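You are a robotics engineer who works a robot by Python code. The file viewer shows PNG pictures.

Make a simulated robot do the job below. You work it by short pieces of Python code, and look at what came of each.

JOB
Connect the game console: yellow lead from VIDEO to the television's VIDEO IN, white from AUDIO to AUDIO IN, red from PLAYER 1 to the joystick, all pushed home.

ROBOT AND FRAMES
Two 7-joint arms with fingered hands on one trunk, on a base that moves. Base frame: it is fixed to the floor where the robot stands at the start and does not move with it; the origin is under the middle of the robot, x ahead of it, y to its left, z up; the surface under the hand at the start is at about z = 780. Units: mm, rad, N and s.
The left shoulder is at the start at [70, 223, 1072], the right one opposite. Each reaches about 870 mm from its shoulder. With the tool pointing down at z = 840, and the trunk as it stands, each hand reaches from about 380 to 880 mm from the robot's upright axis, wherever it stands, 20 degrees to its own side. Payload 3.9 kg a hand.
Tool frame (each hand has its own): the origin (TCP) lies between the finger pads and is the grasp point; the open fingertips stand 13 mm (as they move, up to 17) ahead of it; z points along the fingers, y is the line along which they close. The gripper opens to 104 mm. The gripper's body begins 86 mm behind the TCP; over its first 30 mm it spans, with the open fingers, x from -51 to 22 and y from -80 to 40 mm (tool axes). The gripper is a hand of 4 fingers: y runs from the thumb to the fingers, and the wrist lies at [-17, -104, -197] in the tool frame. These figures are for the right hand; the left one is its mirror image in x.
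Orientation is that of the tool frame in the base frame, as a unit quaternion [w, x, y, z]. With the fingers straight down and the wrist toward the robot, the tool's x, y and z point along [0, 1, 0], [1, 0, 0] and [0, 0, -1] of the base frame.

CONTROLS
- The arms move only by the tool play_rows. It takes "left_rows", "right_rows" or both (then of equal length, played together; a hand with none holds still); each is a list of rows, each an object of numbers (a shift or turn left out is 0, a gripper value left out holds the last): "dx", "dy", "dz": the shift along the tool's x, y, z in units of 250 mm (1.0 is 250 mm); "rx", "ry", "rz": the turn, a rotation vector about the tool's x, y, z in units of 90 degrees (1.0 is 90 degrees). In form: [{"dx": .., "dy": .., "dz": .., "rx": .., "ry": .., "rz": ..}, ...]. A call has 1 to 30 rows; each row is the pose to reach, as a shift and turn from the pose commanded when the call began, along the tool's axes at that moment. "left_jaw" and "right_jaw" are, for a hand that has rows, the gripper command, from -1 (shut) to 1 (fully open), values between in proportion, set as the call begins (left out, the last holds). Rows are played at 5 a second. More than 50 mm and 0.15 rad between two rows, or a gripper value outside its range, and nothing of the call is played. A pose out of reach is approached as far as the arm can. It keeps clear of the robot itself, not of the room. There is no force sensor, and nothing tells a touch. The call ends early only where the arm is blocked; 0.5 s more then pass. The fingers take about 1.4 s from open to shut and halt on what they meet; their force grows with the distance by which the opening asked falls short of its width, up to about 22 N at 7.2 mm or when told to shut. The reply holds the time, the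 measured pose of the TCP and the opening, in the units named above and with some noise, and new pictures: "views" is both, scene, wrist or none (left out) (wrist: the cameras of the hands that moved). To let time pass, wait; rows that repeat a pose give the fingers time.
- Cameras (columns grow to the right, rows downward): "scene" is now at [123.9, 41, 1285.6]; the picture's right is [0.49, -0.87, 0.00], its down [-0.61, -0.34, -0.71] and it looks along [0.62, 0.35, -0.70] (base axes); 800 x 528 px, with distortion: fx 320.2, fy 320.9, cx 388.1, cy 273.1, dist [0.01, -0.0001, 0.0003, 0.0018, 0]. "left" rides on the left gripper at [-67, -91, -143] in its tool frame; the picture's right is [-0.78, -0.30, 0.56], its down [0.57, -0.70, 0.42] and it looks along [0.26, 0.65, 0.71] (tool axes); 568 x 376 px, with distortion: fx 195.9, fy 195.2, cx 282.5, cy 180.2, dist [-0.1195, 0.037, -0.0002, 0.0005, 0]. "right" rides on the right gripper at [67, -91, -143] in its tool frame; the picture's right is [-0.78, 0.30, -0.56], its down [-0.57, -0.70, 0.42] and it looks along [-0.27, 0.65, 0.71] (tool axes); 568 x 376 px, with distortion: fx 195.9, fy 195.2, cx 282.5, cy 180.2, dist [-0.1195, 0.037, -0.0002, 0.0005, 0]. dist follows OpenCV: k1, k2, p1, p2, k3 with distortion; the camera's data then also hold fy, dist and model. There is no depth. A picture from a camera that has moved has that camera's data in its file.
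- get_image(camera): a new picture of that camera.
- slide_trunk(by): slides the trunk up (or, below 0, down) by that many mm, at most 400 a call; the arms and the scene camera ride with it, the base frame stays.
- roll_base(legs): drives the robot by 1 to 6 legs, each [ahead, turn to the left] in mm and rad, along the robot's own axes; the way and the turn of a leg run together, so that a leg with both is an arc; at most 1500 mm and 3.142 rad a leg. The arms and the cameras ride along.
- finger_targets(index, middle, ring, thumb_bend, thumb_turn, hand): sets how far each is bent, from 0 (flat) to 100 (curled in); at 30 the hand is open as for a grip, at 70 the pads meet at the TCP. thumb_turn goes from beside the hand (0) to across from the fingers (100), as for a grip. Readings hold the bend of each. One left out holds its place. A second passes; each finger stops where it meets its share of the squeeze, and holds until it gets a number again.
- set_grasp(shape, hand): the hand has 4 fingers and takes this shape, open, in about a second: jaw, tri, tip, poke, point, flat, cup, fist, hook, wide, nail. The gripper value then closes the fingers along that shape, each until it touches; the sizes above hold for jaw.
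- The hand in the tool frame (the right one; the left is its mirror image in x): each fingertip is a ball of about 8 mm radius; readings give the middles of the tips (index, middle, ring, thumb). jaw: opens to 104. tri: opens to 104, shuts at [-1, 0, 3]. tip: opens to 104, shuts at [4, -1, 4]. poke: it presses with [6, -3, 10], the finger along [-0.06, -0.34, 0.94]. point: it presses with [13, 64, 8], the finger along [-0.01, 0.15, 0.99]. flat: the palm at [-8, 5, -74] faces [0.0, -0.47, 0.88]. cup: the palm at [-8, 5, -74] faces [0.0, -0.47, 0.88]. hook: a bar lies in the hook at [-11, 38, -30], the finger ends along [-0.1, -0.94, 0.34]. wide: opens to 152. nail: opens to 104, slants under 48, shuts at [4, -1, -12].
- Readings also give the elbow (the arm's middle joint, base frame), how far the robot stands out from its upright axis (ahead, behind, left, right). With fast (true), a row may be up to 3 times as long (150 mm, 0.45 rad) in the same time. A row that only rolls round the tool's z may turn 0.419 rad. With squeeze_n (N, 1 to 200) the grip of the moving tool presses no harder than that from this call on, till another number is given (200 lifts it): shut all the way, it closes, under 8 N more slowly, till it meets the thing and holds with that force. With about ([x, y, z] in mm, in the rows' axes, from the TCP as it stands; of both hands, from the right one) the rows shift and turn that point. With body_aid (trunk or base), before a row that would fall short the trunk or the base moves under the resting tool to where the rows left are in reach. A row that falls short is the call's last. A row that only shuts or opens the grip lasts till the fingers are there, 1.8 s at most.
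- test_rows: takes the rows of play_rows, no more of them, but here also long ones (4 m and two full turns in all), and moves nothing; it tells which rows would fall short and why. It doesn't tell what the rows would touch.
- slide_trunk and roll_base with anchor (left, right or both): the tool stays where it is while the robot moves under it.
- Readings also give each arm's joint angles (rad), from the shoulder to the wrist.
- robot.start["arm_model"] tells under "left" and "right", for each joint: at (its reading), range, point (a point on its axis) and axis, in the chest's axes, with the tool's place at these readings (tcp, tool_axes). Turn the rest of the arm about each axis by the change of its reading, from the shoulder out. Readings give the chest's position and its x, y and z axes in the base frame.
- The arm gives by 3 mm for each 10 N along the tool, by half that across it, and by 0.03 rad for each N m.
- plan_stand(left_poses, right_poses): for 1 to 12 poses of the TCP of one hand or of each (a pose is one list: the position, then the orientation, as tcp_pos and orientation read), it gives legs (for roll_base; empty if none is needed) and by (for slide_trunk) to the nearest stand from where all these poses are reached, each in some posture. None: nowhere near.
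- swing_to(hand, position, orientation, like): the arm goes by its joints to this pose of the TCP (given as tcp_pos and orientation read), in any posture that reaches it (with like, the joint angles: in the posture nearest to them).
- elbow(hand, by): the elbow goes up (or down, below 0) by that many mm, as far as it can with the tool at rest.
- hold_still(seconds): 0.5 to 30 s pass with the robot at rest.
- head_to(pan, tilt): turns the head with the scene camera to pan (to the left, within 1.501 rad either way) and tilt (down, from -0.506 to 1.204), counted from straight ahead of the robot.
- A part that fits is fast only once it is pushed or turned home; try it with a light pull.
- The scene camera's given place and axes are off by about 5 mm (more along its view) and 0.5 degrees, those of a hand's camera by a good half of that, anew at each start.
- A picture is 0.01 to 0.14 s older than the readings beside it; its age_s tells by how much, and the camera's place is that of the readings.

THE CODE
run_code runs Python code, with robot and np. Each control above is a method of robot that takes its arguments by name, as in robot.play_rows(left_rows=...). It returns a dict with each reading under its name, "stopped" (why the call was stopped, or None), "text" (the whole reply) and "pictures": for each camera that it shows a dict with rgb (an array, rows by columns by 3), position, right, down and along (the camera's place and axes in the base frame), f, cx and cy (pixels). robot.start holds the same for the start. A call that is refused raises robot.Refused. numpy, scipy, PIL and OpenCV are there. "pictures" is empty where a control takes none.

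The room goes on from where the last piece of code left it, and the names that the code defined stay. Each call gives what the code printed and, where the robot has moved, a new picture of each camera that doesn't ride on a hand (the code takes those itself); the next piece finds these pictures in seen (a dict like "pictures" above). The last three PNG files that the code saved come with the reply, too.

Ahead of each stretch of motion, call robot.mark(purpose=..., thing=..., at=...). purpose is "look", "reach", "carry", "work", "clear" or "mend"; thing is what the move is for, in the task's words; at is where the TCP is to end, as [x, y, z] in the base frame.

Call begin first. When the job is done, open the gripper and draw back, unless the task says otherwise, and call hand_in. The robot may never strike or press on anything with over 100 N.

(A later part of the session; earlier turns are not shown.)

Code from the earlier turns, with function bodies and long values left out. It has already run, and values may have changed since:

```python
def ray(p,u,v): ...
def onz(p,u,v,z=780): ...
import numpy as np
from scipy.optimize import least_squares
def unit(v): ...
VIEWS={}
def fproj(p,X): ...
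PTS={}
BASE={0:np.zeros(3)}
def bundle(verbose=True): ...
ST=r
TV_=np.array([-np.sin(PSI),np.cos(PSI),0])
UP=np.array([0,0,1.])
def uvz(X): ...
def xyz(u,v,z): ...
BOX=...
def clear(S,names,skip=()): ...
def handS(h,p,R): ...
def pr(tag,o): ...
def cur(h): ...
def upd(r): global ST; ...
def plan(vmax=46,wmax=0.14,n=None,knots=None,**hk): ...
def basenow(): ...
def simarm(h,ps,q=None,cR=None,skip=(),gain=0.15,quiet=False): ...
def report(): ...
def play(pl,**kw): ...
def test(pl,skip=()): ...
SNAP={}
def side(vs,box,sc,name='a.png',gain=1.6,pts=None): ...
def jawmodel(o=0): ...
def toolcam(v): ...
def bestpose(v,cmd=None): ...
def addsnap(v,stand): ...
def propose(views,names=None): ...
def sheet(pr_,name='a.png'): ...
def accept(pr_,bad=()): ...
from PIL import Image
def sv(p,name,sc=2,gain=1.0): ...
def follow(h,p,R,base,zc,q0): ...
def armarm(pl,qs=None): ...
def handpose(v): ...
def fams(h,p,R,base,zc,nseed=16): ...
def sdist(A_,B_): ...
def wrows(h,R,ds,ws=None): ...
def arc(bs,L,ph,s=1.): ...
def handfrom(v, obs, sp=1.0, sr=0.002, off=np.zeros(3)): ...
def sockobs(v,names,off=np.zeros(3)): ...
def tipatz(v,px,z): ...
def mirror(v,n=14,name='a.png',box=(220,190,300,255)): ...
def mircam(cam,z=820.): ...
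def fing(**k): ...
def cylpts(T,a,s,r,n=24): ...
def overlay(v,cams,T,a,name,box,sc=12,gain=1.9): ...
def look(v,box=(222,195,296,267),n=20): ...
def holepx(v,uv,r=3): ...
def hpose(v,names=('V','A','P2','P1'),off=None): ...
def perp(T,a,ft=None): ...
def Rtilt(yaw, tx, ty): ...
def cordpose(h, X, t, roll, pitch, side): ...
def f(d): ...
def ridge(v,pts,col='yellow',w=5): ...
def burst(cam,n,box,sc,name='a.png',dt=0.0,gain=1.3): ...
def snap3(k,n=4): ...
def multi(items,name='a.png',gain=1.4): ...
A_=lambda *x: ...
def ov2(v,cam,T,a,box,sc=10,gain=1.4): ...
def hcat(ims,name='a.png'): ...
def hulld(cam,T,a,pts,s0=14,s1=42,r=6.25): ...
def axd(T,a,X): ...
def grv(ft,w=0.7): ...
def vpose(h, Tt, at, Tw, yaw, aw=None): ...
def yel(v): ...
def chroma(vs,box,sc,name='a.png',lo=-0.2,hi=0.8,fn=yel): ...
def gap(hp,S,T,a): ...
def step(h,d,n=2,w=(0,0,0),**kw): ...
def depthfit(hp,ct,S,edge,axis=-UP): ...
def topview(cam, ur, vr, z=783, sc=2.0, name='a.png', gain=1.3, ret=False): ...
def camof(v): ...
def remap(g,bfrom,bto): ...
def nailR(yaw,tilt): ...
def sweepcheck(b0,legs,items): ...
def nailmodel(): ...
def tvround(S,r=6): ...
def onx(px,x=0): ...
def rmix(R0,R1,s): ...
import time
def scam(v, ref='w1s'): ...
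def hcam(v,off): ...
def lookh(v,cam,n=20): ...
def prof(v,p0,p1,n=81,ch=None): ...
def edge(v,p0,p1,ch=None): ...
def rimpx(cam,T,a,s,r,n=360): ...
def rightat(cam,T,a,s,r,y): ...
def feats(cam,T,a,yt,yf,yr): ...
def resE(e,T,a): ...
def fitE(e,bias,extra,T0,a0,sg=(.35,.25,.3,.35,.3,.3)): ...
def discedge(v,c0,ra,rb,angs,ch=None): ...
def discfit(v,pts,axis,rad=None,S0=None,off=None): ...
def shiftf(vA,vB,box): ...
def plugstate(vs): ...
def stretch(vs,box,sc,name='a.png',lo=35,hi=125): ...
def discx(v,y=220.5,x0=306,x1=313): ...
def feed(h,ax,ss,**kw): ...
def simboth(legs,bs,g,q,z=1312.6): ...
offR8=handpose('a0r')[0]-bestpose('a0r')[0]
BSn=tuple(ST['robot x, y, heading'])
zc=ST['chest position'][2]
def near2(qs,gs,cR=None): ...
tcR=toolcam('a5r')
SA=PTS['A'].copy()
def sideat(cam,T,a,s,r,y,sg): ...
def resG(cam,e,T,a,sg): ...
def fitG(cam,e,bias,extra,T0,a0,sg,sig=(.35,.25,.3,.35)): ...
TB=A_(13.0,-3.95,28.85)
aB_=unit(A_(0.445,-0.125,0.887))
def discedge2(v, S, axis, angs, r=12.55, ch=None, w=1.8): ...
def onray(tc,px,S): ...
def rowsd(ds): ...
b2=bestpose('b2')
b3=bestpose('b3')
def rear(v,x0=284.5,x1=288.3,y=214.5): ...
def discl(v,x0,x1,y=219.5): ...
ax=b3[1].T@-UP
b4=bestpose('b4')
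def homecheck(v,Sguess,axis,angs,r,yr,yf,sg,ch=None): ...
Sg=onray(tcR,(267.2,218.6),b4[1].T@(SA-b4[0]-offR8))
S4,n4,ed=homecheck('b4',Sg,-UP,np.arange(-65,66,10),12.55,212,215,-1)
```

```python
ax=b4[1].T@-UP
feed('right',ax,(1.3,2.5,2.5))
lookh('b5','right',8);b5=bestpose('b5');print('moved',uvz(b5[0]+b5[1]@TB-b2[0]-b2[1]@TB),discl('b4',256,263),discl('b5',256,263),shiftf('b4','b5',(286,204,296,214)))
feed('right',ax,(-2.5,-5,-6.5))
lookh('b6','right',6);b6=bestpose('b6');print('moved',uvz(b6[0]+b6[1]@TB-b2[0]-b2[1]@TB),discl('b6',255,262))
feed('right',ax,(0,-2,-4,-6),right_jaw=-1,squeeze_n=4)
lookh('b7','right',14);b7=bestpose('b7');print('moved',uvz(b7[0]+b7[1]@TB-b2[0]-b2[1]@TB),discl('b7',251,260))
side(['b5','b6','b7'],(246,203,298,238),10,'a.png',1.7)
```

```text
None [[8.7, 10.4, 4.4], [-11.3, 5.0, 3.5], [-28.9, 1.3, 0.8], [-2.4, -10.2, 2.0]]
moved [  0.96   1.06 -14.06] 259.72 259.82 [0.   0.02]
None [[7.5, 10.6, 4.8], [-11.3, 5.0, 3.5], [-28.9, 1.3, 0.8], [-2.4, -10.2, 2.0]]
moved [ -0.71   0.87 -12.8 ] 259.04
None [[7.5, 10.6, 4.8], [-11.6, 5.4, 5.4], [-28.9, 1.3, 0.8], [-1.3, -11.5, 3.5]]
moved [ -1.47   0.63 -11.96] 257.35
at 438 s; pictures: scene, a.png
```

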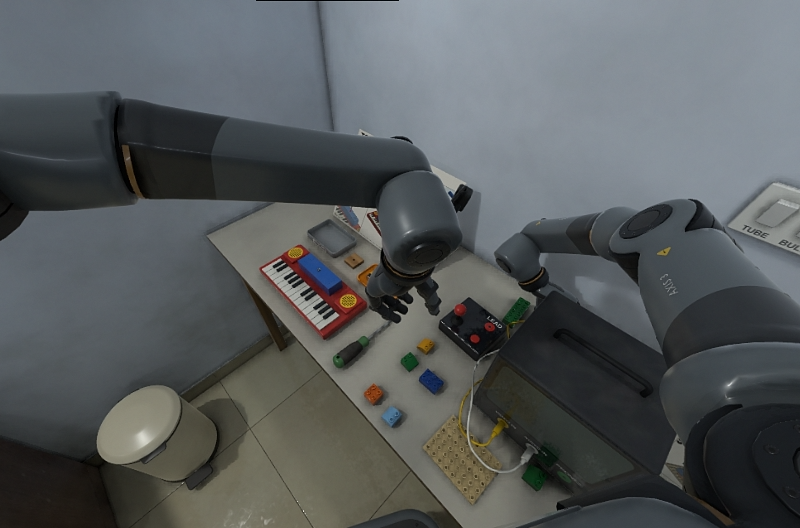

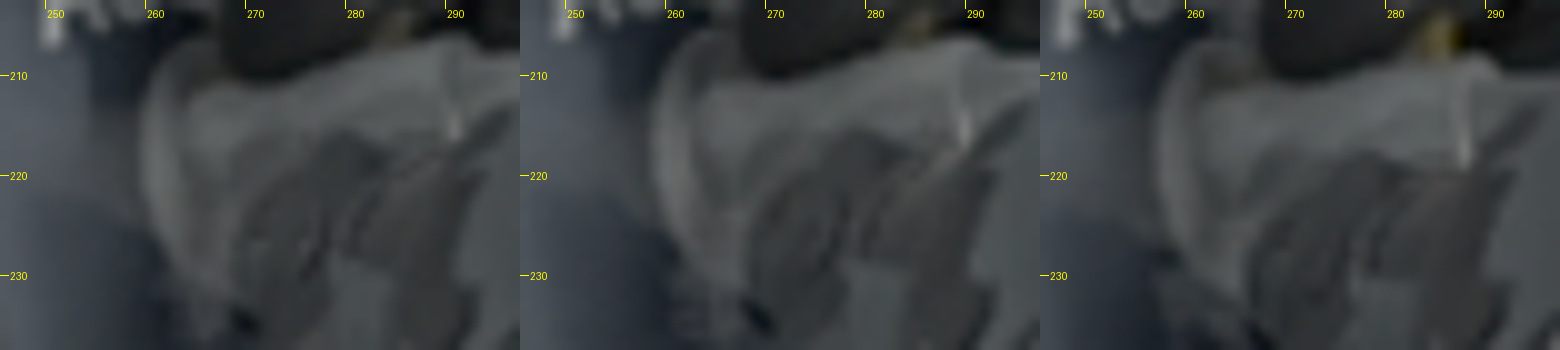

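```python
HS,HN=jawmodel(2);SP=PTS['P1'].copy();SJ=PTS['J'].copy()
q0=np.array(ST['right_joint angles'])
BOX['ypl']=((735,613,700),(755,633,885));BOX['wpl']=((735,674,700),(755,694,895))
for bs,z_ in ((BSn,1312),(BSn,1380),((20,500,0.8),1312),((10,460,0.6),1312),((10,460,0.6),1380),((30,420,0.6),1350)):
    for yaw in (290,305,320):
        g=vpose('right',TB,aB_,SP-14*UP,yaw);o=follow('right',*g,bs,z_,[1.3,1.3,-2.0,1.3,-1.2,1.3,-1.0]);print(bs,z_,yaw,clear(handS('right',*g),HN,('cons',)),end='');pr('',o[:1])
print('J')
for yaw in (270,285,300,315,330):
    g=vpose('right',TB,aB_,SJ-14*UP,yaw);print(yaw,clear(handS('right',*g),HN,('joy',)),end='');pr('',follow('right',*g,BSn,zc,q0)[:1])
cS=VIEWS['w1s']['c']
for px in ((513,335.5),(497,336.3),(518,359),(500,357.6),(393,346)): print(uvz(onz(cS,*px,786)).round())
```

```text
(38.6, 565.5, 1.131) 1312 290 (22.5, 'wall', 'cam') (27.3, 'TV', 'fore') 215.8 0.6 6 [ 0.92  1.31 -1.96  0.95 -1.45  1.4  -1.17] [ 562.  562. 1277.]
(38.6, 565.5, 1.131) 1312 305 (6.2, 'TV', 'wrist') (0.4, 'TV', 'fore') 219.3 0.64 3 [ 0.94  1.37 -1.93  1.14 -1.68  1.33 -1.16] [ 564.  552. 1292.]
(38.6, 565.5, 1.131) 1312 320 (-31.2, 'TV', 'wrist') (-29.5, 'TV', 'fore') 223.3 0.72 3 [ 0.91  1.44 -1.85  1.33 -1.94  1.29 -1.17] [ 565.  535. 1302.]
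(38.6, 565.5, 1.131) 1380 290 (22.5, 'wall', 'cam') (24.8, 'TV', 'fore') 195.8 0.58 3 [ 0.78  1.07 -1.98  0.62 -1.32  1.33 -1.25] [ 541.  590. 1277.]
(38.6, 565.5, 1.131) 1380 305 (6.2, 'TV', 'wrist') (-0.6, 'TV', 'fore') 205.2 0.73 3 [ 0.77  1.16 -1.83  0.86 -1.67  1.27 -1.21] [ 550.  573. 1296.]
(38.6, 565.5, 1.131) 1380 320 (-31.2, 'TV', 'wrist') (-29.5, 'TV', 'fore') 211.9 0.79 6 [ 0.75  1.24 -1.77  1.07 -1.95  1.22 -1.18] [ 555.  557. 1310.]
(20, 500, 0.8) 1312 290 (22.5, 'wall', 'cam') None
(20, 500, 0.8) 1312 305 (6.2, 'TV', 'wrist') (-14.3, 'TV', 'fore') 152.6 0.42 4 [ 1.17  0.62 -2.14  0.45 -1.48  1.47 -1.43] [ 489.  522. 1225.]
(20, 500, 0.8) 1312 320 (-31.2, 'TV', 'wrist') (-29.5, 'TV', 'fore') 168.6 0.59 6 [ 1.18  0.78 -1.93  0.79 -1.86  1.42 -1.4 ] [ 508.  491. 1249.]
(10, 460, 0.6) 1312 290 (22.5, 'wall', 'cam') None
(10, 460, 0.6) 1312 305 (6.2, 'TV', 'wrist') None
(10, 460, 0.6) 1312 320 (-31.2, 'TV', 'wrist') None
(10, 460, 0.6) 1380 290 (22.5, 'wall', 'cam') None
(10, 460, 0.6) 1380 305 (6.2, 'TV', 'wrist') None
(10, 460, 0.6) 1380 320 (-31.2, 'TV', 'wrist') None
(30, 420, 0.6) 1350 290 (22.5, 'wall', 'cam') None
(30, 420, 0.6) 1350 305 (6.2, 'TV', 'wrist') None
(30, 420, 0.6) 1350 320 (-31.2, 'TV', 'wrist') None
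J
270 (31.2, 'TV', 'index') None
285 (27.6, 'knob', 'thumb') None
300 (17.1, 'knob', 'thumb') (85.4, 'TV', 'fore') 145.1 0.33 6 [ 1.15  0.56 -2.17  0.4  -1.19  1.68 -1.16] [ 462.  746. 1213.]
315 (7.1, 'knob', 'thumb') (86.7, 'knob', 'fore') 155.8 0.42 6 [ 1.22  0.64 -2.1   0.67 -1.43  1.58 -1.16] [ 478.  743. 1240.]
330 (1.2, 'knob', 'thumb') (81.6, 'knob', 'fore') 163.4 0.49 6 [ 1.24  0.72 -2.03  0.9  -1.67  1.52 -1.17] [ 491.  735. 1256.]
[472.  32. 786.]
[479.  74. 786.]
[409.  52. 786.]
[422.  93. 786.]
[512. 342. 786.]
at 438 s; pictures: none, as the robot has not moved
```

```python
BSn=tuple(ST['robot x, y, heading']);p0,R0=cur('right');HS,HN=jawmodel(12)
legsB=[(-131,-0.412),(0,-0.62)];bb=BSn
for L_,ph in legsB: bb=arc(bb,L_,ph)
print(bb)
gRs=remap((xyz(432,105,1095),nailR(-22,8)),bb,BSn);print(uvz(gRs[0]),uvz(gRs[1][:,1]))
gRs=(gRs[0],rmix(R0,gRs[1],0.75))
ks=[(p0+xyz(0,0,40),R0),(p0+xyz(0,6,105),R0),(xyz(735,725,1040),rmix(R0,gRs[1],0.25)),(xyz(690,732,1088),rmix(R0,gRs[1],0.65)),gRs]
pl=plan(right=ks,vmax=40,wmax=0.14);ok=test(pl,skip=('wpl','cons'));armarm(pl)
qRs=simarm('right',pl['right'],quiet=True)
sweepcheck(BSn,legsB,[('right',qRs,gRs,BSn),('left',np.array(ST['left_joint angles']),cur('left'),BSn)])
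print(uvz(remap(cur('left'),BSn,bb)[0]),[np.round(uvz(x[0])).tolist() for x in pl['right']])
```

```text
(np.float64(-39.783902161865626), np.float64(461.61904918387245), 0.09900000000000009)
[ 613.23  751.38 1095.  ] [ 0.79  0.61 -0.05]
right 19 rows hand (11.5, 'ypl', 'ring', 0) arm (36.0, 'TV', 'fore', 0) marg (0.29, 4, 18) self 186.2 q [ 1.91  1.99 -2.04  2.23 -1.99  1.26 -1.7 ] elbow [ 524.  434. 1407.]
['every row is in reach']
arm-arm (42, 18)
[-39.78 461.62   0.1 ] {'right': (39.5, 'handle', 'thumb'), 'left': (64.3, 'TV', 'index')}
[ 412.13  328.24 1095.  ] [[743.0, 686.0, 849.0], [743.0, 686.0, 866.0], [743.0, 687.0, 891.0], [743.0, 690.0, 924.0], [743.0, 695.0, 957.0], [741.0, 708.0, 993.0], [738.0, 721.0, 1026.0], [733.0, 726.0, 1045.0], [726.0, 727.0, 1059.0], [718.0, 728.0, 1071.0], [707.0, 729.0, 1080.0], [696.0, 731.0, 1086.0], [683.0, 733.0, 1089.0], [667.0, 737.0, 1092.0], [651.0, 741.0, 1093.0], [637.0, 745.0, 1094.0], [625.0, 748.0, 1095.0], [617.0, 750.0, 1095.0], [613.0, 751.0, 1095.0]]
at 438 s; pictures: scene
```

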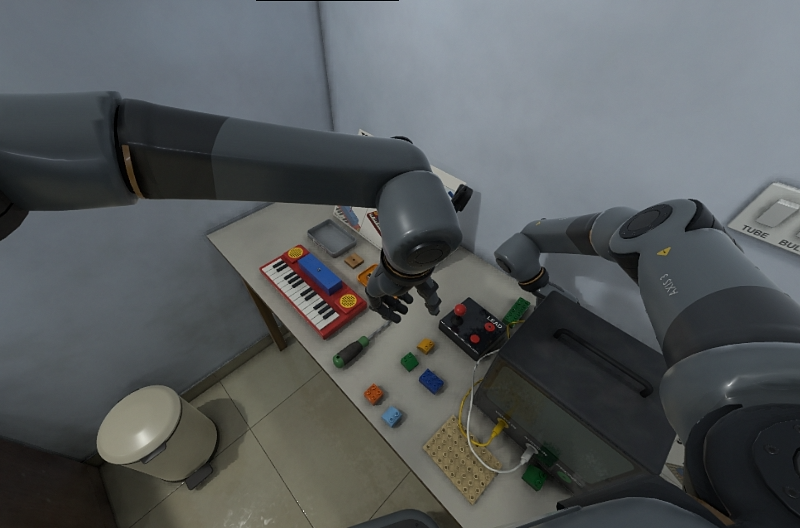

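```python
print([clear(handS('right',*x),HN,('wpl','cons','ypl'))[0] for x in pl['right']])
robot.mark(purpose='clear',thing="white plug in AUDIO",at=[float(x) for x in (p0+95*UP).round()])
r=upd(robot.play_rows(right_rows=wrows('right',R0,[-3*UP,-3*UP,2*UP,16*UP,40*UP,68*UP,88*UP+3*TV_,95*UP+5*TV_]),right_jaw=-0.45,squeeze_n=22));print(r['stopped'],ST['right_fingertips']);report()
lookh('b8','right',10);sv(SNAP['b8']['p'],'a.png',2,1.4);u,v=fproj(hcam('b8',offR8),SA).round().astype(int);multi([('b8',(u-18,v-35,u+62,v+25),14,None)],'b.png',1.5)
```

```text
[34.2, 34.2, 34.4, 36.2, 35.8, 33.5, 31.3, 34.3, 39.7, 46.7, 53.9, 60.0, 63.5, 64.6, 64.8, 66.2, 67.4, 68.2, 68.7]
None [[8.4, 22.1, 4.6], [-11.6, 22.1, 3.7], [-30.6, 22.5, 0.2], [0.5, -24.1, 2.9]]
left [ 343.3  877.6 1095.2] w 35.6 q [ 1.84  0.47 -1.57  1.67 -1.57  1.29 -0.73] elbow [-0.2, 992.9, 1413.0] arm (284.4, 'TV', 'fore') hand (138.4, 'TV', 'thumb')
right [689.8 746.1 939. ] w 26.6 q [ 1.37  1.16 -2.09  1.08 -1.57  1.59 -1.24] elbow [547.8, 648.3, 1334.5] arm (97.5, 'TV', 'fore') hand (32.7, 'wpl', 'thumb')
t 440.6 chest [36.6, 566.8, 1310.7] [38.6, 565.5, 1.131]
at 441 s; pictures: scene, a.png, b.png
```

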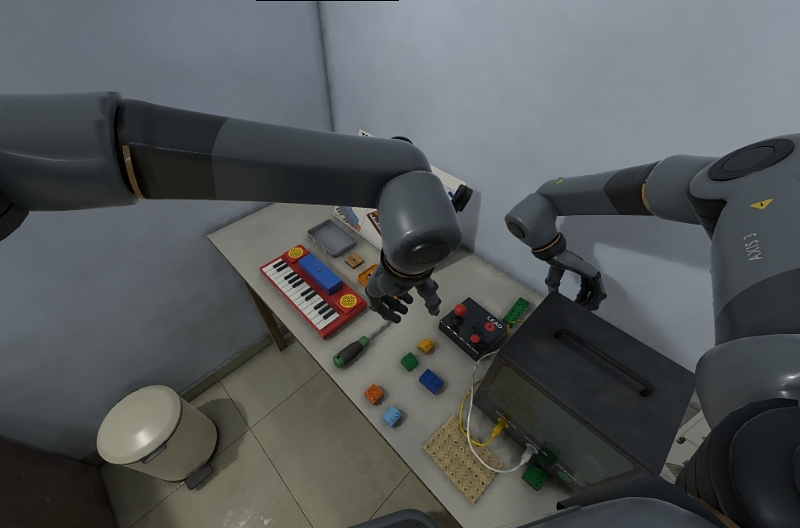

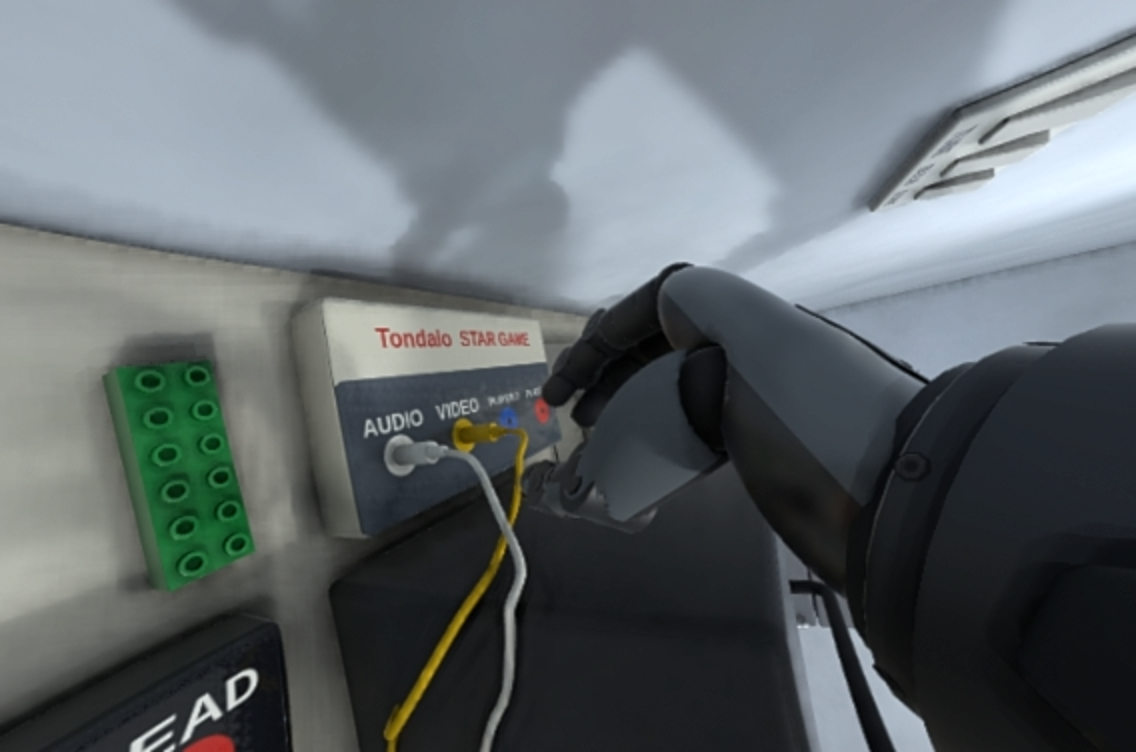

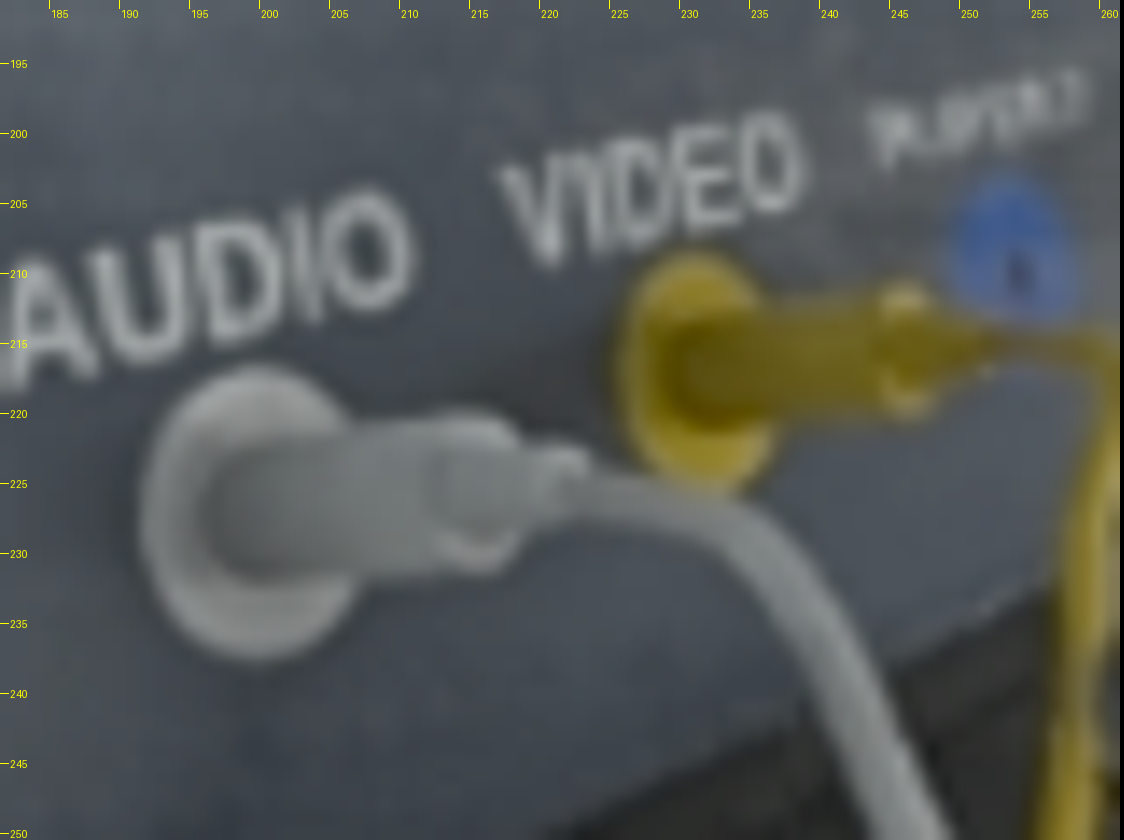

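```python
b8=bestpose('b8');Sg=onray(tcR,(199.6,227.2),b8[1].T@(SA-b8[0]-offR8));S8,n8,ed=homecheck('b8',Sg,-UP,np.arange(-125,126,10),12.55,226,226,-1)
Image.fromarray(ov2('b8',tcR,S8+14*n8,n8,(186,208,232,242),24,1.5)).save('a.png')
p0,R0=cur('right');HS,HN=jawmodel(12)
ks=[(xyz(738,718,1020),rmix(R0,gRs[1],0.2)),(xyz(700,731,1082),rmix(R0,gRs[1],0.6)),gRs]
pl=plan(right=ks,vmax=42,wmax=0.14);ok=test(pl);armarm(pl)
if ok:
    robot.mark(purpose='reach',thing='red lead',at=[float(x) for x in remap(gRs,BSn,bb)[0].round()])
    r=play(pl);report()
    sweepcheck(BSn,legsB,[('right',np.array(ST['right_joint angles']),cur('right'),BSn),('left',np.array(ST['left_joint angles']),cur('left'),BSn)])
    if not r['stopped']:
        r=upd(robot.roll_base(legs=[list(x) for x in legsB]));print(r['stopped']);report()
        snap3('c0',8)
        for v in ['c0s','c0l','c0r']: print(addsnap(v,9))
        pp_=propose(['c0s','c0l','c0r']);sheet(pp_,'c.png');sv(SNAP['c0r']['p'],'b.png',2,1.3)
```

```text
b8 centre [ 47.2 -11.  105.9] [200.1 227.1] rms 1.2 model rear 212.05 front 196.01
right 12 rows hand (29.9, 'TV', 'thumb', 2) arm (111.6, 'TV', 'fore', 0) marg (0.28, 4, 11) self 199.2 q [ 1.89  1.99 -2.02  2.23 -1.99  1.25 -1.7 ] elbow [ 523.  435. 1408.]
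['every row is in reach']
arm-arm (44, 11)
right err [-0.31 -0.02  0.6 ] mrad [-1.46 -1.76  3.29]
["right joints allow a turn about the tool's z of: [5.236, -0.698]"]
left [ 343.1  877.4 1095.3] w 35.6 q [ 1.83  0.47 -1.58  1.67 -1.57  1.29 -0.73] elbow [0.3, 994.1, 1413.0] arm (285.3, 'TV', 'fore') hand (138.5, 'TV', 'thumb')
right [ 553.3  796.3 1095.6] w 26.6 q [ 1.84  1.98 -1.97  2.23 -1.99  1.25 -1.7 ] elbow [522.6, 436.9, 1410.3] arm (215.9, 'handle', 'fore') hand (69.3, 'TV', 'mid')
t 443.4 chest [36.9, 565.9, 1313.1] [38.6, 565.5, 1.131]
[-39.78 461.62   0.1 ] {'right': (40.0, 'handle', 'thumb'), 'left': (65.3, 'TV', 'index')}
None
left [ 384.1  366.7 1094.1] w 35.4 q [ 1.83  0.47 -1.58  1.67 -1.58  1.29 -0.73] elbow [296.0, 715.8, 1412.0] arm (287.1, 'TV', 'fore') hand (124.1, 'TV', 'ring')
right [ 429.3  148.3 1095.6] w 26.6 q [ 1.84  1.99 -1.97  2.23 -1.98  1.24 -1.7 ] elbow [109.2, -25.7, 1410.7] arm (391.3, 'TV', 'fore') hand (292.2, 'card', 'index')
t 446.8 chest [-43.2, 459.0, 1312.4] [-45.0, 460.3, 0.131]
4
11
8
at 447 s; pictures: scene, a.png, c.png, b.png
```

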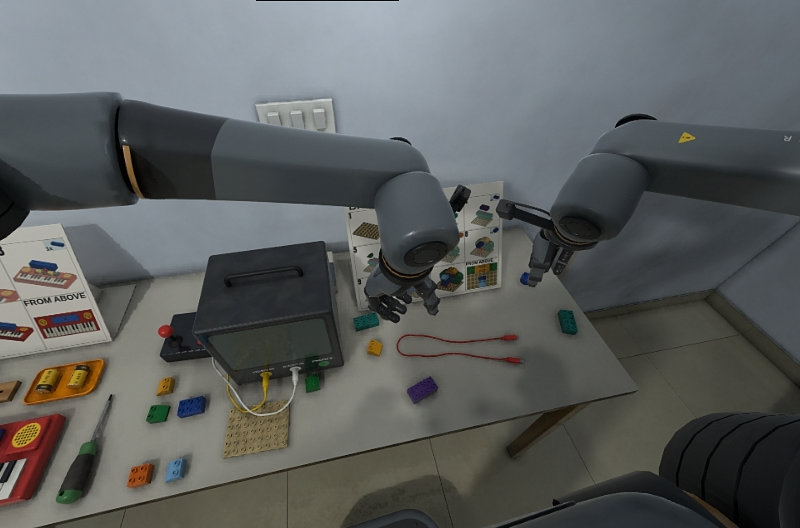

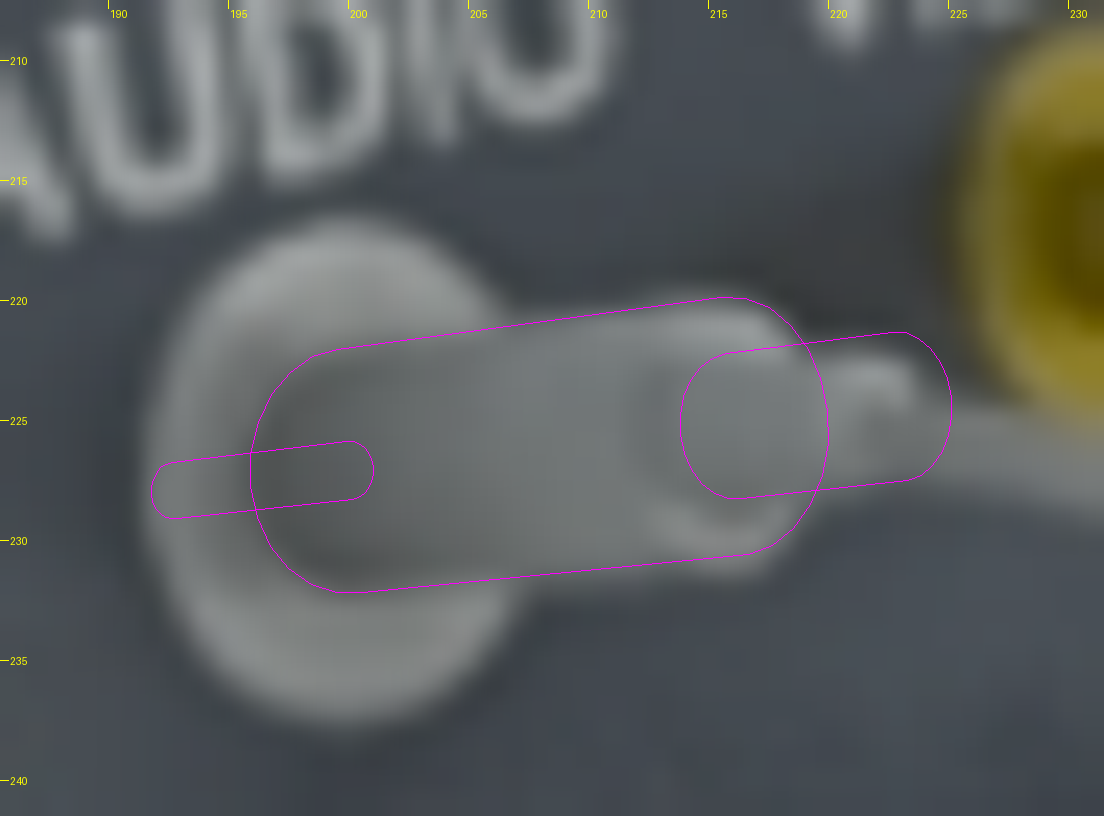

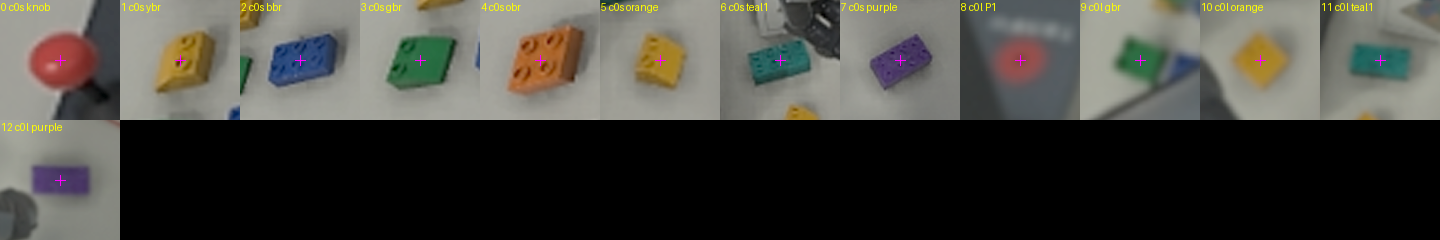

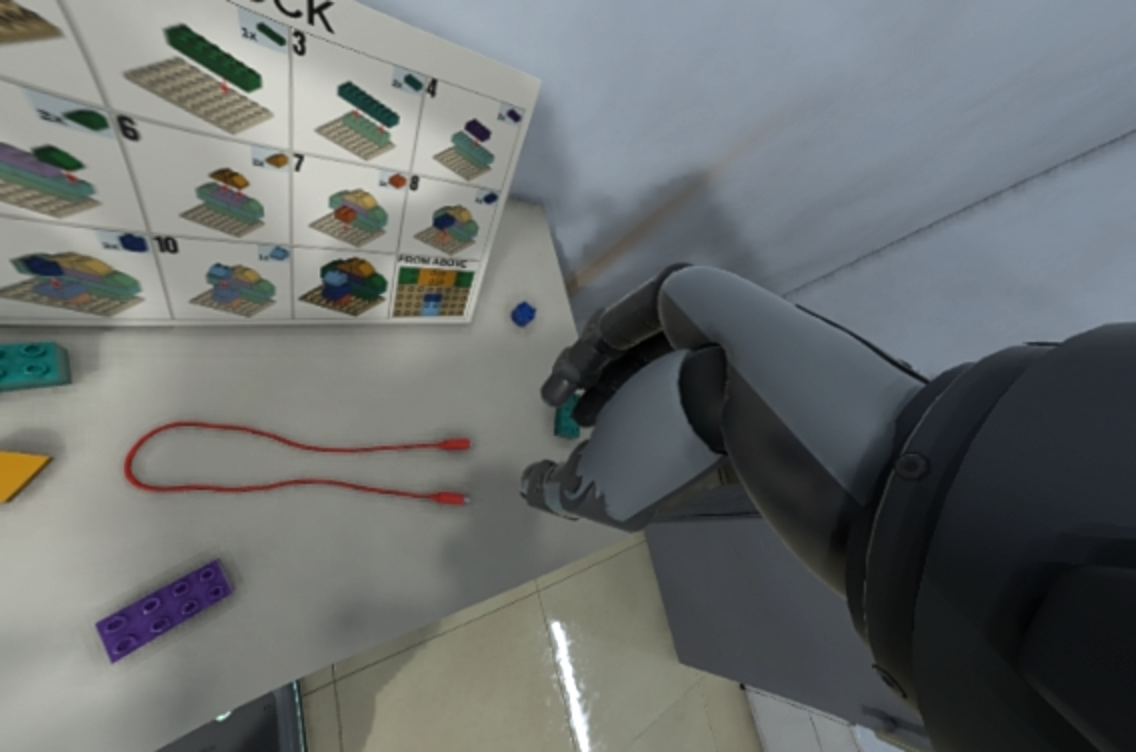

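```python
accept(pp_,bad=(9,));t0=time.time();bundle(False);print(time.time()-t0,BASE[9],{k:uvz(PTS[k]).round(1) for k in('A','P1','J','AIN')})
offR9=handpose('c0r')[0]-bestpose('c0r')[0];offL9=handpose('c0l')[0]-bestpose('c0l')[0];print(offR9,offL9)
BSw=tuple(ST['robot x, y, heading'])
ims=[topview(VIEWS[v]['c'],(390,500),(20,130),786.3,5,ret=True) for v in('c0r','c0s')];Image.fromarray(np.hstack(ims)).save('a.png')
multi([('c0r',(205,235,245,260),24,None)],'b.png',1.2)
```

```text
44.44947123527527 [-0.77  1.22 -2.37] {'A': array([745.7, 683.6, 822. ]), 'P1': array([745.6, 503.2, 822. ]), 'J': array([652.7, 798.3, 820. ]), 'AIN': array([481.1, 585.6, 817.7])}
[-0.04  0.51 -0.11] [-0.01  0.17 -0.13]
at 447 s; pictures: a.png, b.png
```

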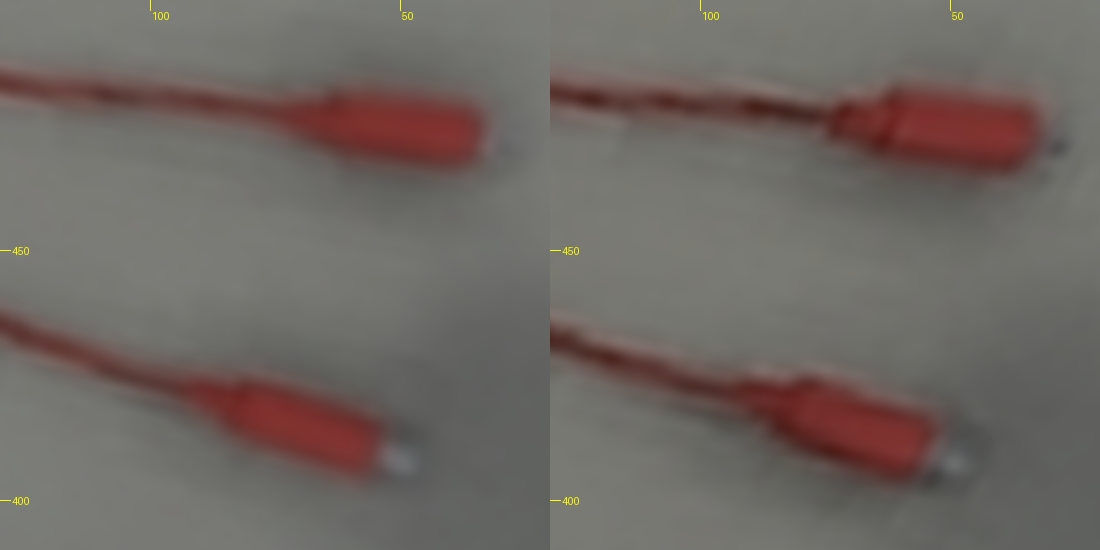

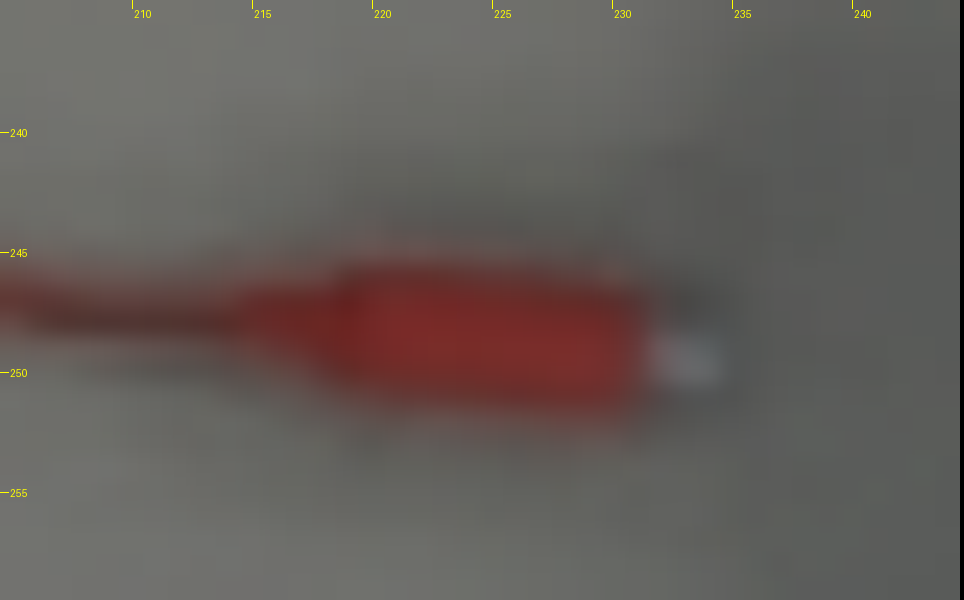

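```python
u,v=fproj(hcam('a7r',offR8),PTS['J']).round().astype(int);u2,v2=fproj(hcam('a0r',offR8),PTS['P1']).round().astype(int);u3,v3=fproj(hcam('a0r',offR8),PTS['A']).round().astype(int);u4,v4=fproj(hcam('a0r',offR8),PTS['J']).round().astype(int)
multi([('a7r',(u-20,v-20,u+20,v+20),12,None),('a0r',(u2-10,v2-10,u2+10,v2+10),16,None),('a0r',(u3-10,v3-10,u3+10,v3+10),16,None),('a0r',(u4-10,v4-10,u4+10,v4+10),16,None)],'a.png',1.4)
lookh('c1r','right',16);multi([('c1r',(210,212,245,258),20,None)],'b.png',1.5)
```

```text
at 447 s; pictures: a.png, b.png
```

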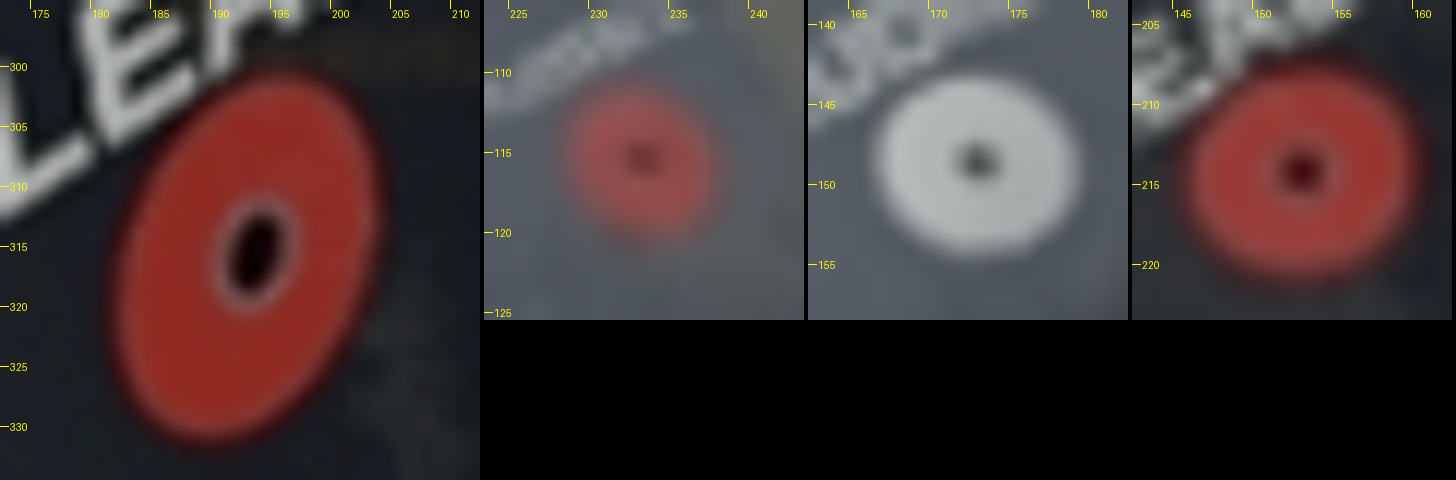

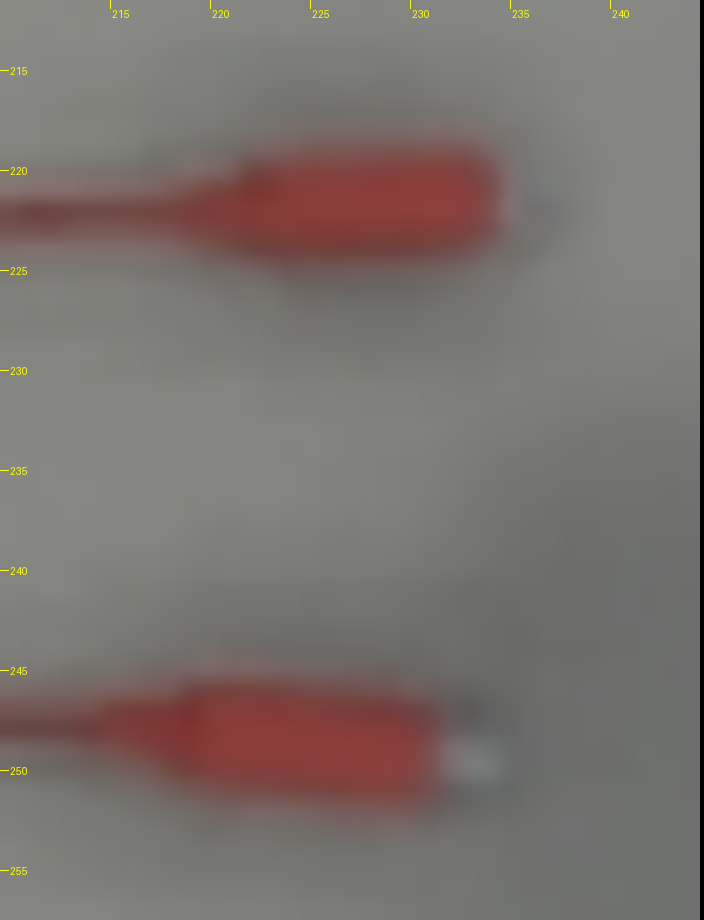

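```python
HS,HN=nailmodel();c,Rc=basenow();zc=ST['chest position'][2]
Bf=xyz(409,54.4,786.3);Br=xyz(418.4,82,786.3);aR=unit(Bf-Br)
body=np.c_[np.linspace(Bf-3*aR,Br+3*aR,8),np.full(8,6.25)];other=np.c_[np.linspace(xyz(473,36,786.3),xyz(477,72,786.3),8),np.full(8,6.25)]
for yaw in (-30,-40):
    for tilt in (6,12,18):
        Rn=nailR(yaw,tilt);pN=Br-6*aR+(786-786.3)*UP-Rn@A_(4.5,0,-12.6);S=handS('right',pN,Rn)
        print(yaw,tilt,'low',{k:round(float((S[HN==k,2]-S[HN==k,3]).min()-780),1) for k in ('index','thumb','mid','ring')},'body',{k:round(sdist(S[HN==k],body),1) for k in ('index','thumb','mid','ring')},'other',round(sdist(S,other),1),end='')
        pr('',follow('right',pN,Rn,BSw,zc,np.array(ST['right_joint angles']))[:1])
```

```text
-30 6 low {'index': -2.8, 'thumb': -1.9, 'mid': 8.5, 'ring': 12.5} body {'index': 6.9, 'thumb': 6.9, 'mid': -2.0, 'ring': 3.0} other 3.7 (142.5, 'table', 'fore') 204.2 0.07 5 [-0.29  1.03 -0.28  1.72 -2.79  0.71 -1.97] [  44.    2. 1157.]
-30 12 low {'index': -3.1, 'thumb': -1.7, 'mid': 5.6, 'ring': 7.4} body {'index': 7.0, 'thumb': 6.9, 'mid': -3.8, 'ring': 0.0} other 3.2 (140.9, 'table', 'fore') 175.7 0.26 5 [-0.39  0.8  -0.05  1.66 -2.61  0.65 -2.36] [   3.   35. 1120.]
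-30 18 low {'index': -3.3, 'thumb': -1.5, 'mid': 2.5, 'ring': 2.2} body {'index': 7.0, 'thumb': 6.8, 'mid': -5.5, 'ring': -2.7} other 2.7 (137.4, 'table', 'fore') 177.2 0.48 5 [-0.4   0.82 -0.05  1.59 -2.39  0.56 -2.5 ] [   2.   33. 1123.]
-40 6 low {'index': -2.8, 'thumb': -1.9, 'mid': 8.5, 'ring': 12.5} body {'index': 5.5, 'thumb': 8.3, 'mid': -2.9, 'ring': 3.4} other 6.4 None
-40 12 low {'index': -3.1, 'thumb': -1.7, 'mid': 5.6, 'ring': 7.4} body {'index': 5.5, 'thumb': 8.3, 'mid': -4.9, 'ring': 0.6} other 6.2 (141.0, 'table', 'fore') 204.4 0.07 5 [-0.29  1.03 -0.28  1.72 -2.8   0.73 -1.76] [  43.    2. 1158.]
-40 18 low {'index': -3.3, 'thumb': -1.5, 'mid': 2.5, 'ring': 2.2} body {'index': 5.5, 'thumb': 8.2, 'mid': -6.9, 'ring': -1.7} other 5.9 (137.4, 'table', 'fore') 166.5 0.23 5 [-0.42  0.74 -0.    1.66 -2.63  0.66 -2.21] [  -8.   46. 1111.]
at 447 s; pictures: none, as the robot has not moved
```

```python
qn=np.array(ST['right_joint angles']);print(qn)
for yaw,tilt in ((-35,-6),(-35,-14),(-45,-14),(-60,-10),(145,6),(160,6),(175,6),(190,6)):
        Rn=nailR(yaw,tilt);pN=Br-6*aR+(786-786.3)*UP-Rn@A_(4.5,0,-12.6);S=handS('right',pN,Rn)
        print(yaw,tilt,'low',{k:round(float((S[HN==k,2]-S[HN==k,3]).min()-780),1) for k in ('index','thumb','mid','ring')},'body',{k:round(sdist(S[HN==k],body),1) for k in ('index','thumb','mid','ring')},'other',round(sdist(S,other),1))
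        fams('right',pN,Rn,BSw,zc,12)
print(SNAP['w4r']['st']['right_joint angles'])
```

```text
[ 1.84  1.99 -1.97  2.23 -1.98  1.24 -1.7 ]
-35 -6 low {'index': -2.4, 'thumb': -2.3, 'mid': 13.1, 'ring': 22.0} body {'index': 6.2, 'thumb': 7.7, 'mid': 0.9, 'ring': 10.0} other 5.4
   (-1, -1) (139.5, 'table', 'fore') 80.1 0.05 3 [ 1.4  -0.3   2.52  1.79 -0.1  -0.6  -1.61] [ 296.  409. 1222.]
   (-1, 0) (139.5, 'table', 'fore') 106.8 0.78 1 [-0.37  0.44 -0.24  1.73 -0.35 -0.97  1.13] [ -15.  126. 1057.]
   (-1, 1) (139.5, 'table', 'fore') 222.7 0.69 4 [ 0.36  1.3  -1.46  1.83 -0.04 -1.02  2.2 ] [ 161.   -7. 1221.]
   (1, 1) (139.5, 'table', 'fore') 192.8 0.1 5 [ 1.3   1.04 -2.37  1.74 -2.76  0.92 -0.63] [ 310.   89. 1303.]
-35 -14 low {'index': -2.1, 'thumb': -2.6, 'mid': 15.1, 'ring': 26.3} body {'index': 6.2, 'thumb': 7.7, 'mid': 2.9, 'ring': 14.2} other 5.5
   (-1, -1) (133.2, 'table', 'fore') 72.2 0.03 2 [ 1.41 -0.37  2.52  1.8   0.03 -0.46 -1.74] [ 283.  425. 1221.]
   (-1, 0) (133.1, 'table', 'fore') 103.7 0.82 1 [-0.33  0.42 -0.29  1.69 -0.49 -1.06  1.16] [  -6.  131. 1053.]
   (-1, 1) (133.1, 'table', 'fore') 214.2 0.7 4 [ 0.43  1.25 -1.54  1.82  0.01 -1.19  2.13] [ 177.    4. 1211.]
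   (1, 0) (133.1, 'table', 'fore') 34.0 0.07 5 [-0.35  0.03  0.27  1.85  2.79  0.92 -2.73] [ -21.  223. 1032.]
-45 -14 low {'index': -2.1, 'thumb': -2.6, 'mid': 15.1, 'ring': 26.3} body {'index': 4.7, 'thumb': 9.0, 'mid': 2.7, 'ring': 14.4} other 8.4
   (-1, 0) (133.1, 'table', 'fore') 109.7 0.78 6 [-0.27  0.45 -0.35  1.66 -0.46 -1.22  1.33] [  14.  126. 1052.]
   (-1, 1) (133.1, 'table', 'fore') 211.0 0.7 6 [ 0.36  1.18 -1.4   1.8   0.1  -1.31  2.13] [ 171.   10. 1192.]
   (1, 0) (133.1, 'table', 'fore') 209.8 0.07 5 [ 0.61  1.21 -1.39  1.72 -2.79  1.27 -1.2 ] [ 216.   21. 1223.]
   (1, 1) (133.1, 'table', 'fore') 189.3 0.33 3 [ 1.24  1.   -2.24  1.65 -2.52  1.09 -0.78] [ 313.   97. 1285.]
-60 -10 low {'index': -2.2, 'thumb': -2.5, 'mid': 14.2, 'ring': 24.2} body {'index': 2.4, 'thumb': 10.8, 'mid': 2.0, 'ring': 13.5} other 14.3
   (-1, 0) (136.7, 'table', 'fore') 85.7 0.67 6 [-0.23  0.32 -0.27  1.62 -0.48 -1.34  1.44] [  23.  159. 1037.]
   (-1, 1) (136.7, 'table', 'fore') 207.8 0.62 6 [ 0.43  1.16 -1.42  1.8   0.28 -1.38  2.32] [ 185.   16. 1192.]
   (1, 0) (136.8, 'table', 'fore') 37.5 0.25 5 [-0.25  0.05  0.22  1.81  2.61  1.23 -2.26] [  10.  222. 1026.]
   (1, 1) (136.7, 'table', 'fore') 195.0 0.46 5 [ 1.13  1.06 -2.05  1.6  -2.41  1.15 -0.76] [ 296.   77. 1272.]
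145 6 low {'index': -2.8, 'thumb': -1.9, 'mid': 8.5, 'ring': 12.5} body {'index': 7.2, 'thumb': 6.7, 'mid': 15.1, 'ring': 34.6} other 1.6
   (-1, 0) (141.8, 'card', 'fore') 190.1 0.62 6 [ 0.7   1.02 -1.29  1.2   1.85 -1.39 -2.29] [ 252.   61. 1200.]
   (-1, 1) (141.8, 'card', 'fore') 190.9 0.67 6 [ 0.77  1.03 -1.41  1.2   1.93 -1.34 -2.31] [ 262.   64. 1211.]
   (1, 0) (141.8, 'card', 'fore') 183.8 0.59 6 [ 0.7   0.97 -1.39  0.79 -1.18  1.41  0.47] [ 253.   71. 1187.]
   (1, 1) (141.8, 'card', 'fore') 186.7 0.7 3 [ 0.9   0.98 -1.87  0.83 -0.81  1.28  0.4 ] [ 278.   79. 1216.]
160 6 low {'index': -2.8, 'thumb': -1.9, 'mid': 8.5, 'ring': 12.5} body {'index': 5.0, 'thumb': 8.8, 'mid': 14.6, 'ring': 34.6} other -1.2
   (-1, -1) (139.4, 'card', 'fore') 72.6 0.07 7 [ 0.96 -0.12  1.78  0.83 -1.37 -1.62  2.94] [ 286.  320. 1139.]
   (-1, 0) (139.5, 'card', 'fore') 188.0 0.57 6 [ 0.72  1.   -1.32  1.25  1.73 -1.44 -2.42] [ 256.   66. 1198.]
   (-1, 1) (139.5, 'card', 'fore') 189.0 0.57 7 [ 0.79  1.01 -1.44  1.25  1.81 -1.39 -2.43] [ 266.   69. 1210.]
   (1, -1) (139.5, 'card', 'fore') 90.8 0.33 2 [ 1.16 -0.07  2.18  1.25  1.46  1.45 -0.59] [ 313.  328. 1180.]
   (1, 0) (139.4, 'card', 'fore') 181.1 0.53 6 [ 0.69  0.94 -1.3   0.83 -1.4   1.48  0.34] [ 255.   75. 1183.]
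   (1, 1) (139.4, 'card', 'fore') 184.6 0.68 6 [ 0.89  0.96 -1.78  0.85 -1.03  1.33  0.3 ] [ 280.   84. 1214.]
175 6 low {'index': -2.8, 'thumb': -1.9, 'mid': 8.5, 'ring': 12.5} body {'index': 2.7, 'thumb': 10.6, 'mid': 13.8, 'ring': 34.2} other 4.1
   (-1, -1) (142.5, 'table', 'fore') 77.9 0.25 2 [ 1.11 -0.15  2.11  0.9  -1.76 -1.41  2.74] [ 297.  343. 1164.]
   (-1, 0) (142.5, 'table', 'fore') 186.1 0.46 7 [ 0.67  0.98 -1.27  1.33  1.54 -1.51 -2.54] [ 249.   66. 1188.]
   (-1, 1) (142.5, 'table', 'fore') 188.8 0.46 7 [ 0.82  1.01 -1.51  1.33  1.7  -1.4  -2.55] [ 270.   72. 1213.]
   (1, -1) (142.5, 'table', 'fore') 85.7 0.26 2 [ 1.2  -0.15  2.19  1.31  1.37  1.34 -0.77] [ 308.  351. 1186.]
   (1, 0) (142.5, 'table', 'fore') 181.6 0.51 6 [ 0.71  0.95 -1.33  0.9  -1.54  1.49  0.22] [ 259.   77. 1187.]
   (1, 1) (142.5, 'table', 'fore') 184.2 0.68 6 [ 0.93  0.96 -1.81  0.92 -1.18  1.33  0.19] [ 287.   88. 1220.]
190 6 low {'index': -2.8, 'thumb': -1.9, 'mid': 8.5, 'ring': 12.5} body {'index': -0.2, 'thumb': 12.1, 'mid': 12.6, 'ring': 33.3} other 14.2
   (-1, -1) (142.5, 'table', 'fore') 78.2 0.2 2 [ 1.2  -0.2   2.3   1.01 -2.   -1.22  2.57] [ 298.  366. 1181.]
   (-1, 0) (142.5, 'table', 'fore') 21.6 0.11 2 [ 0.68 -0.29  1.22  1.01 -1.18 -1.63  2.56] [ 224.  349. 1093.]
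   (1, -1) (142.5, 'table', 'fore') 88.7 0.23 2 [ 1.3  -0.17  2.32  1.39  1.21  1.14 -0.94] [ 312.  367. 1207.]
   (1, 0) (142.5, 'table', 'fore') 182.9 0.49 6 [ 0.7   0.96 -1.3   1.   -1.71  1.51  0.1 ] [ 256.   74. 1188.]
   (1, 1) (142.5, 'table', 'fore') 185.2 0.67 6 [ 0.94  0.97 -1.77  1.   -1.37  1.34  0.1 ] [ 288.   87. 1224.]
[1.126, 0.435, -1.796, 1.522, -2.655, 1.199, -0.883]
at 447 s; pictures: none, as the robot has not moved
```

```python
Rn=nailR(-54,-13);pN=Br-6*aR+(786.3-786.3)*UP-Rn@A_(4.5,0,-12.6);gN=(pN,Rn);S=handS('right',*gN)
print(uvz(pN),{k:round(float((S[HN==k,2]-S[HN==k,3]).min()-780),1) for k in ('index','thumb','mid','ring')},{k:round(sdist(S[HN==k],body),1) for k in ('index','thumb','mid','ring')})
pre=(pN+33*UP-offR9,Rn);p0,R0=cur('right')
pl=plan(right=[((p0+pre[0])/2+xyz(0,-5,0),rmix(R0,Rn,0.65)),pre],vmax=44);ok=test(pl);armarm(pl)
qp=simarm('right',pl['right'],quiet=True);simarm('right',[(pN-offR9,Rn)],qp)
# handover
gU=(xyz(440,190,1045),Rtilt(305,-22,-5));qU=simarm('right',plan(right=[pre,gU],n=10)['right'][4:],qp)
Xc=xyz(440,190,1045)+xyz(25,45,-105)
for t_,roll,pitch in ((unit(xyz(-0.1,-0.3,0.95)),0,-25),):
    gL=cordpose('left',Xc,t_,roll,pitch,-1);print(uvz(gL[1].T).round(2));o=follow('left',*gL,BSw,zc,np.array(ST['left_joint angles']));pr('L',o[:1]);print(near2(dict(left=o[0]['q'],right=qU),dict(left=gL,right=gU)))
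print(near2(dict(left=np.array(ST['left_joint angles']),right=qU),dict(left=cur('left'),right=gU)))
```

```text
[415.14  82.8  774.98] {'index': -1.8, 'thumb': -2.3, 'mid': 15.2, 'ring': 26.1} {'index': 3.3, 'thumb': 10.1, 'mid': 2.8, 'ring': 15.0}
right 9 rows hand (30.8, 'table', 'thumb', 8) arm (167.5, 'table', 'fore', 8) marg (0.29, 4, 0) self 198.2 q [ 1.24  1.12 -2.12  1.73 -2.42  1.19 -0.82] elbow [ 299.   71. 1302.]
['every row is in reach']
arm-arm (49, 0)
right 1 rows hand (-2.2, 'table', 'thumb', 0) arm (134.5, 'table', 'fore', 0) marg (0.42, 5, 0) self 192.6 q [ 1.17  1.03 -2.11  1.62 -2.44  1.15 -0.79] elbow [ 305.   84. 1275.]
right 6 rows hand (30.8, 'table', 'thumb', 0) arm (167.5, 'table', 'fore', 0) marg (0.09, 4, 5) self 165.4 q [ 1.7   1.85 -2.01  2.42 -2.35  1.08 -0.82] elbow [ 146.  -15. 1412.]
[[ 0.22  0.65 -0.73]
 [ 0.95 -0.32  0.  ]
 [-0.23 -0.69 -0.69]]
L (53.5, 'TV', 'fore') 103.9 0.68 5 [ 0.92  0.31 -1.26  1.31 -2.18  0.38 -2.06] [ 241.  748. 1152.]
(75, 'cam', 'thumb', [393.0, 325.0, 1097.0], np.float64(18.0), [399.0, 217.0, 1096.0], np.float64(15.0))
(40, 'cam', 'cam', [423.0, 296.0, 1281.0], np.float64(18.0), [398.0, 262.0, 1218.0], np.float64(18.0))
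at 447 s; pictures: scene
```

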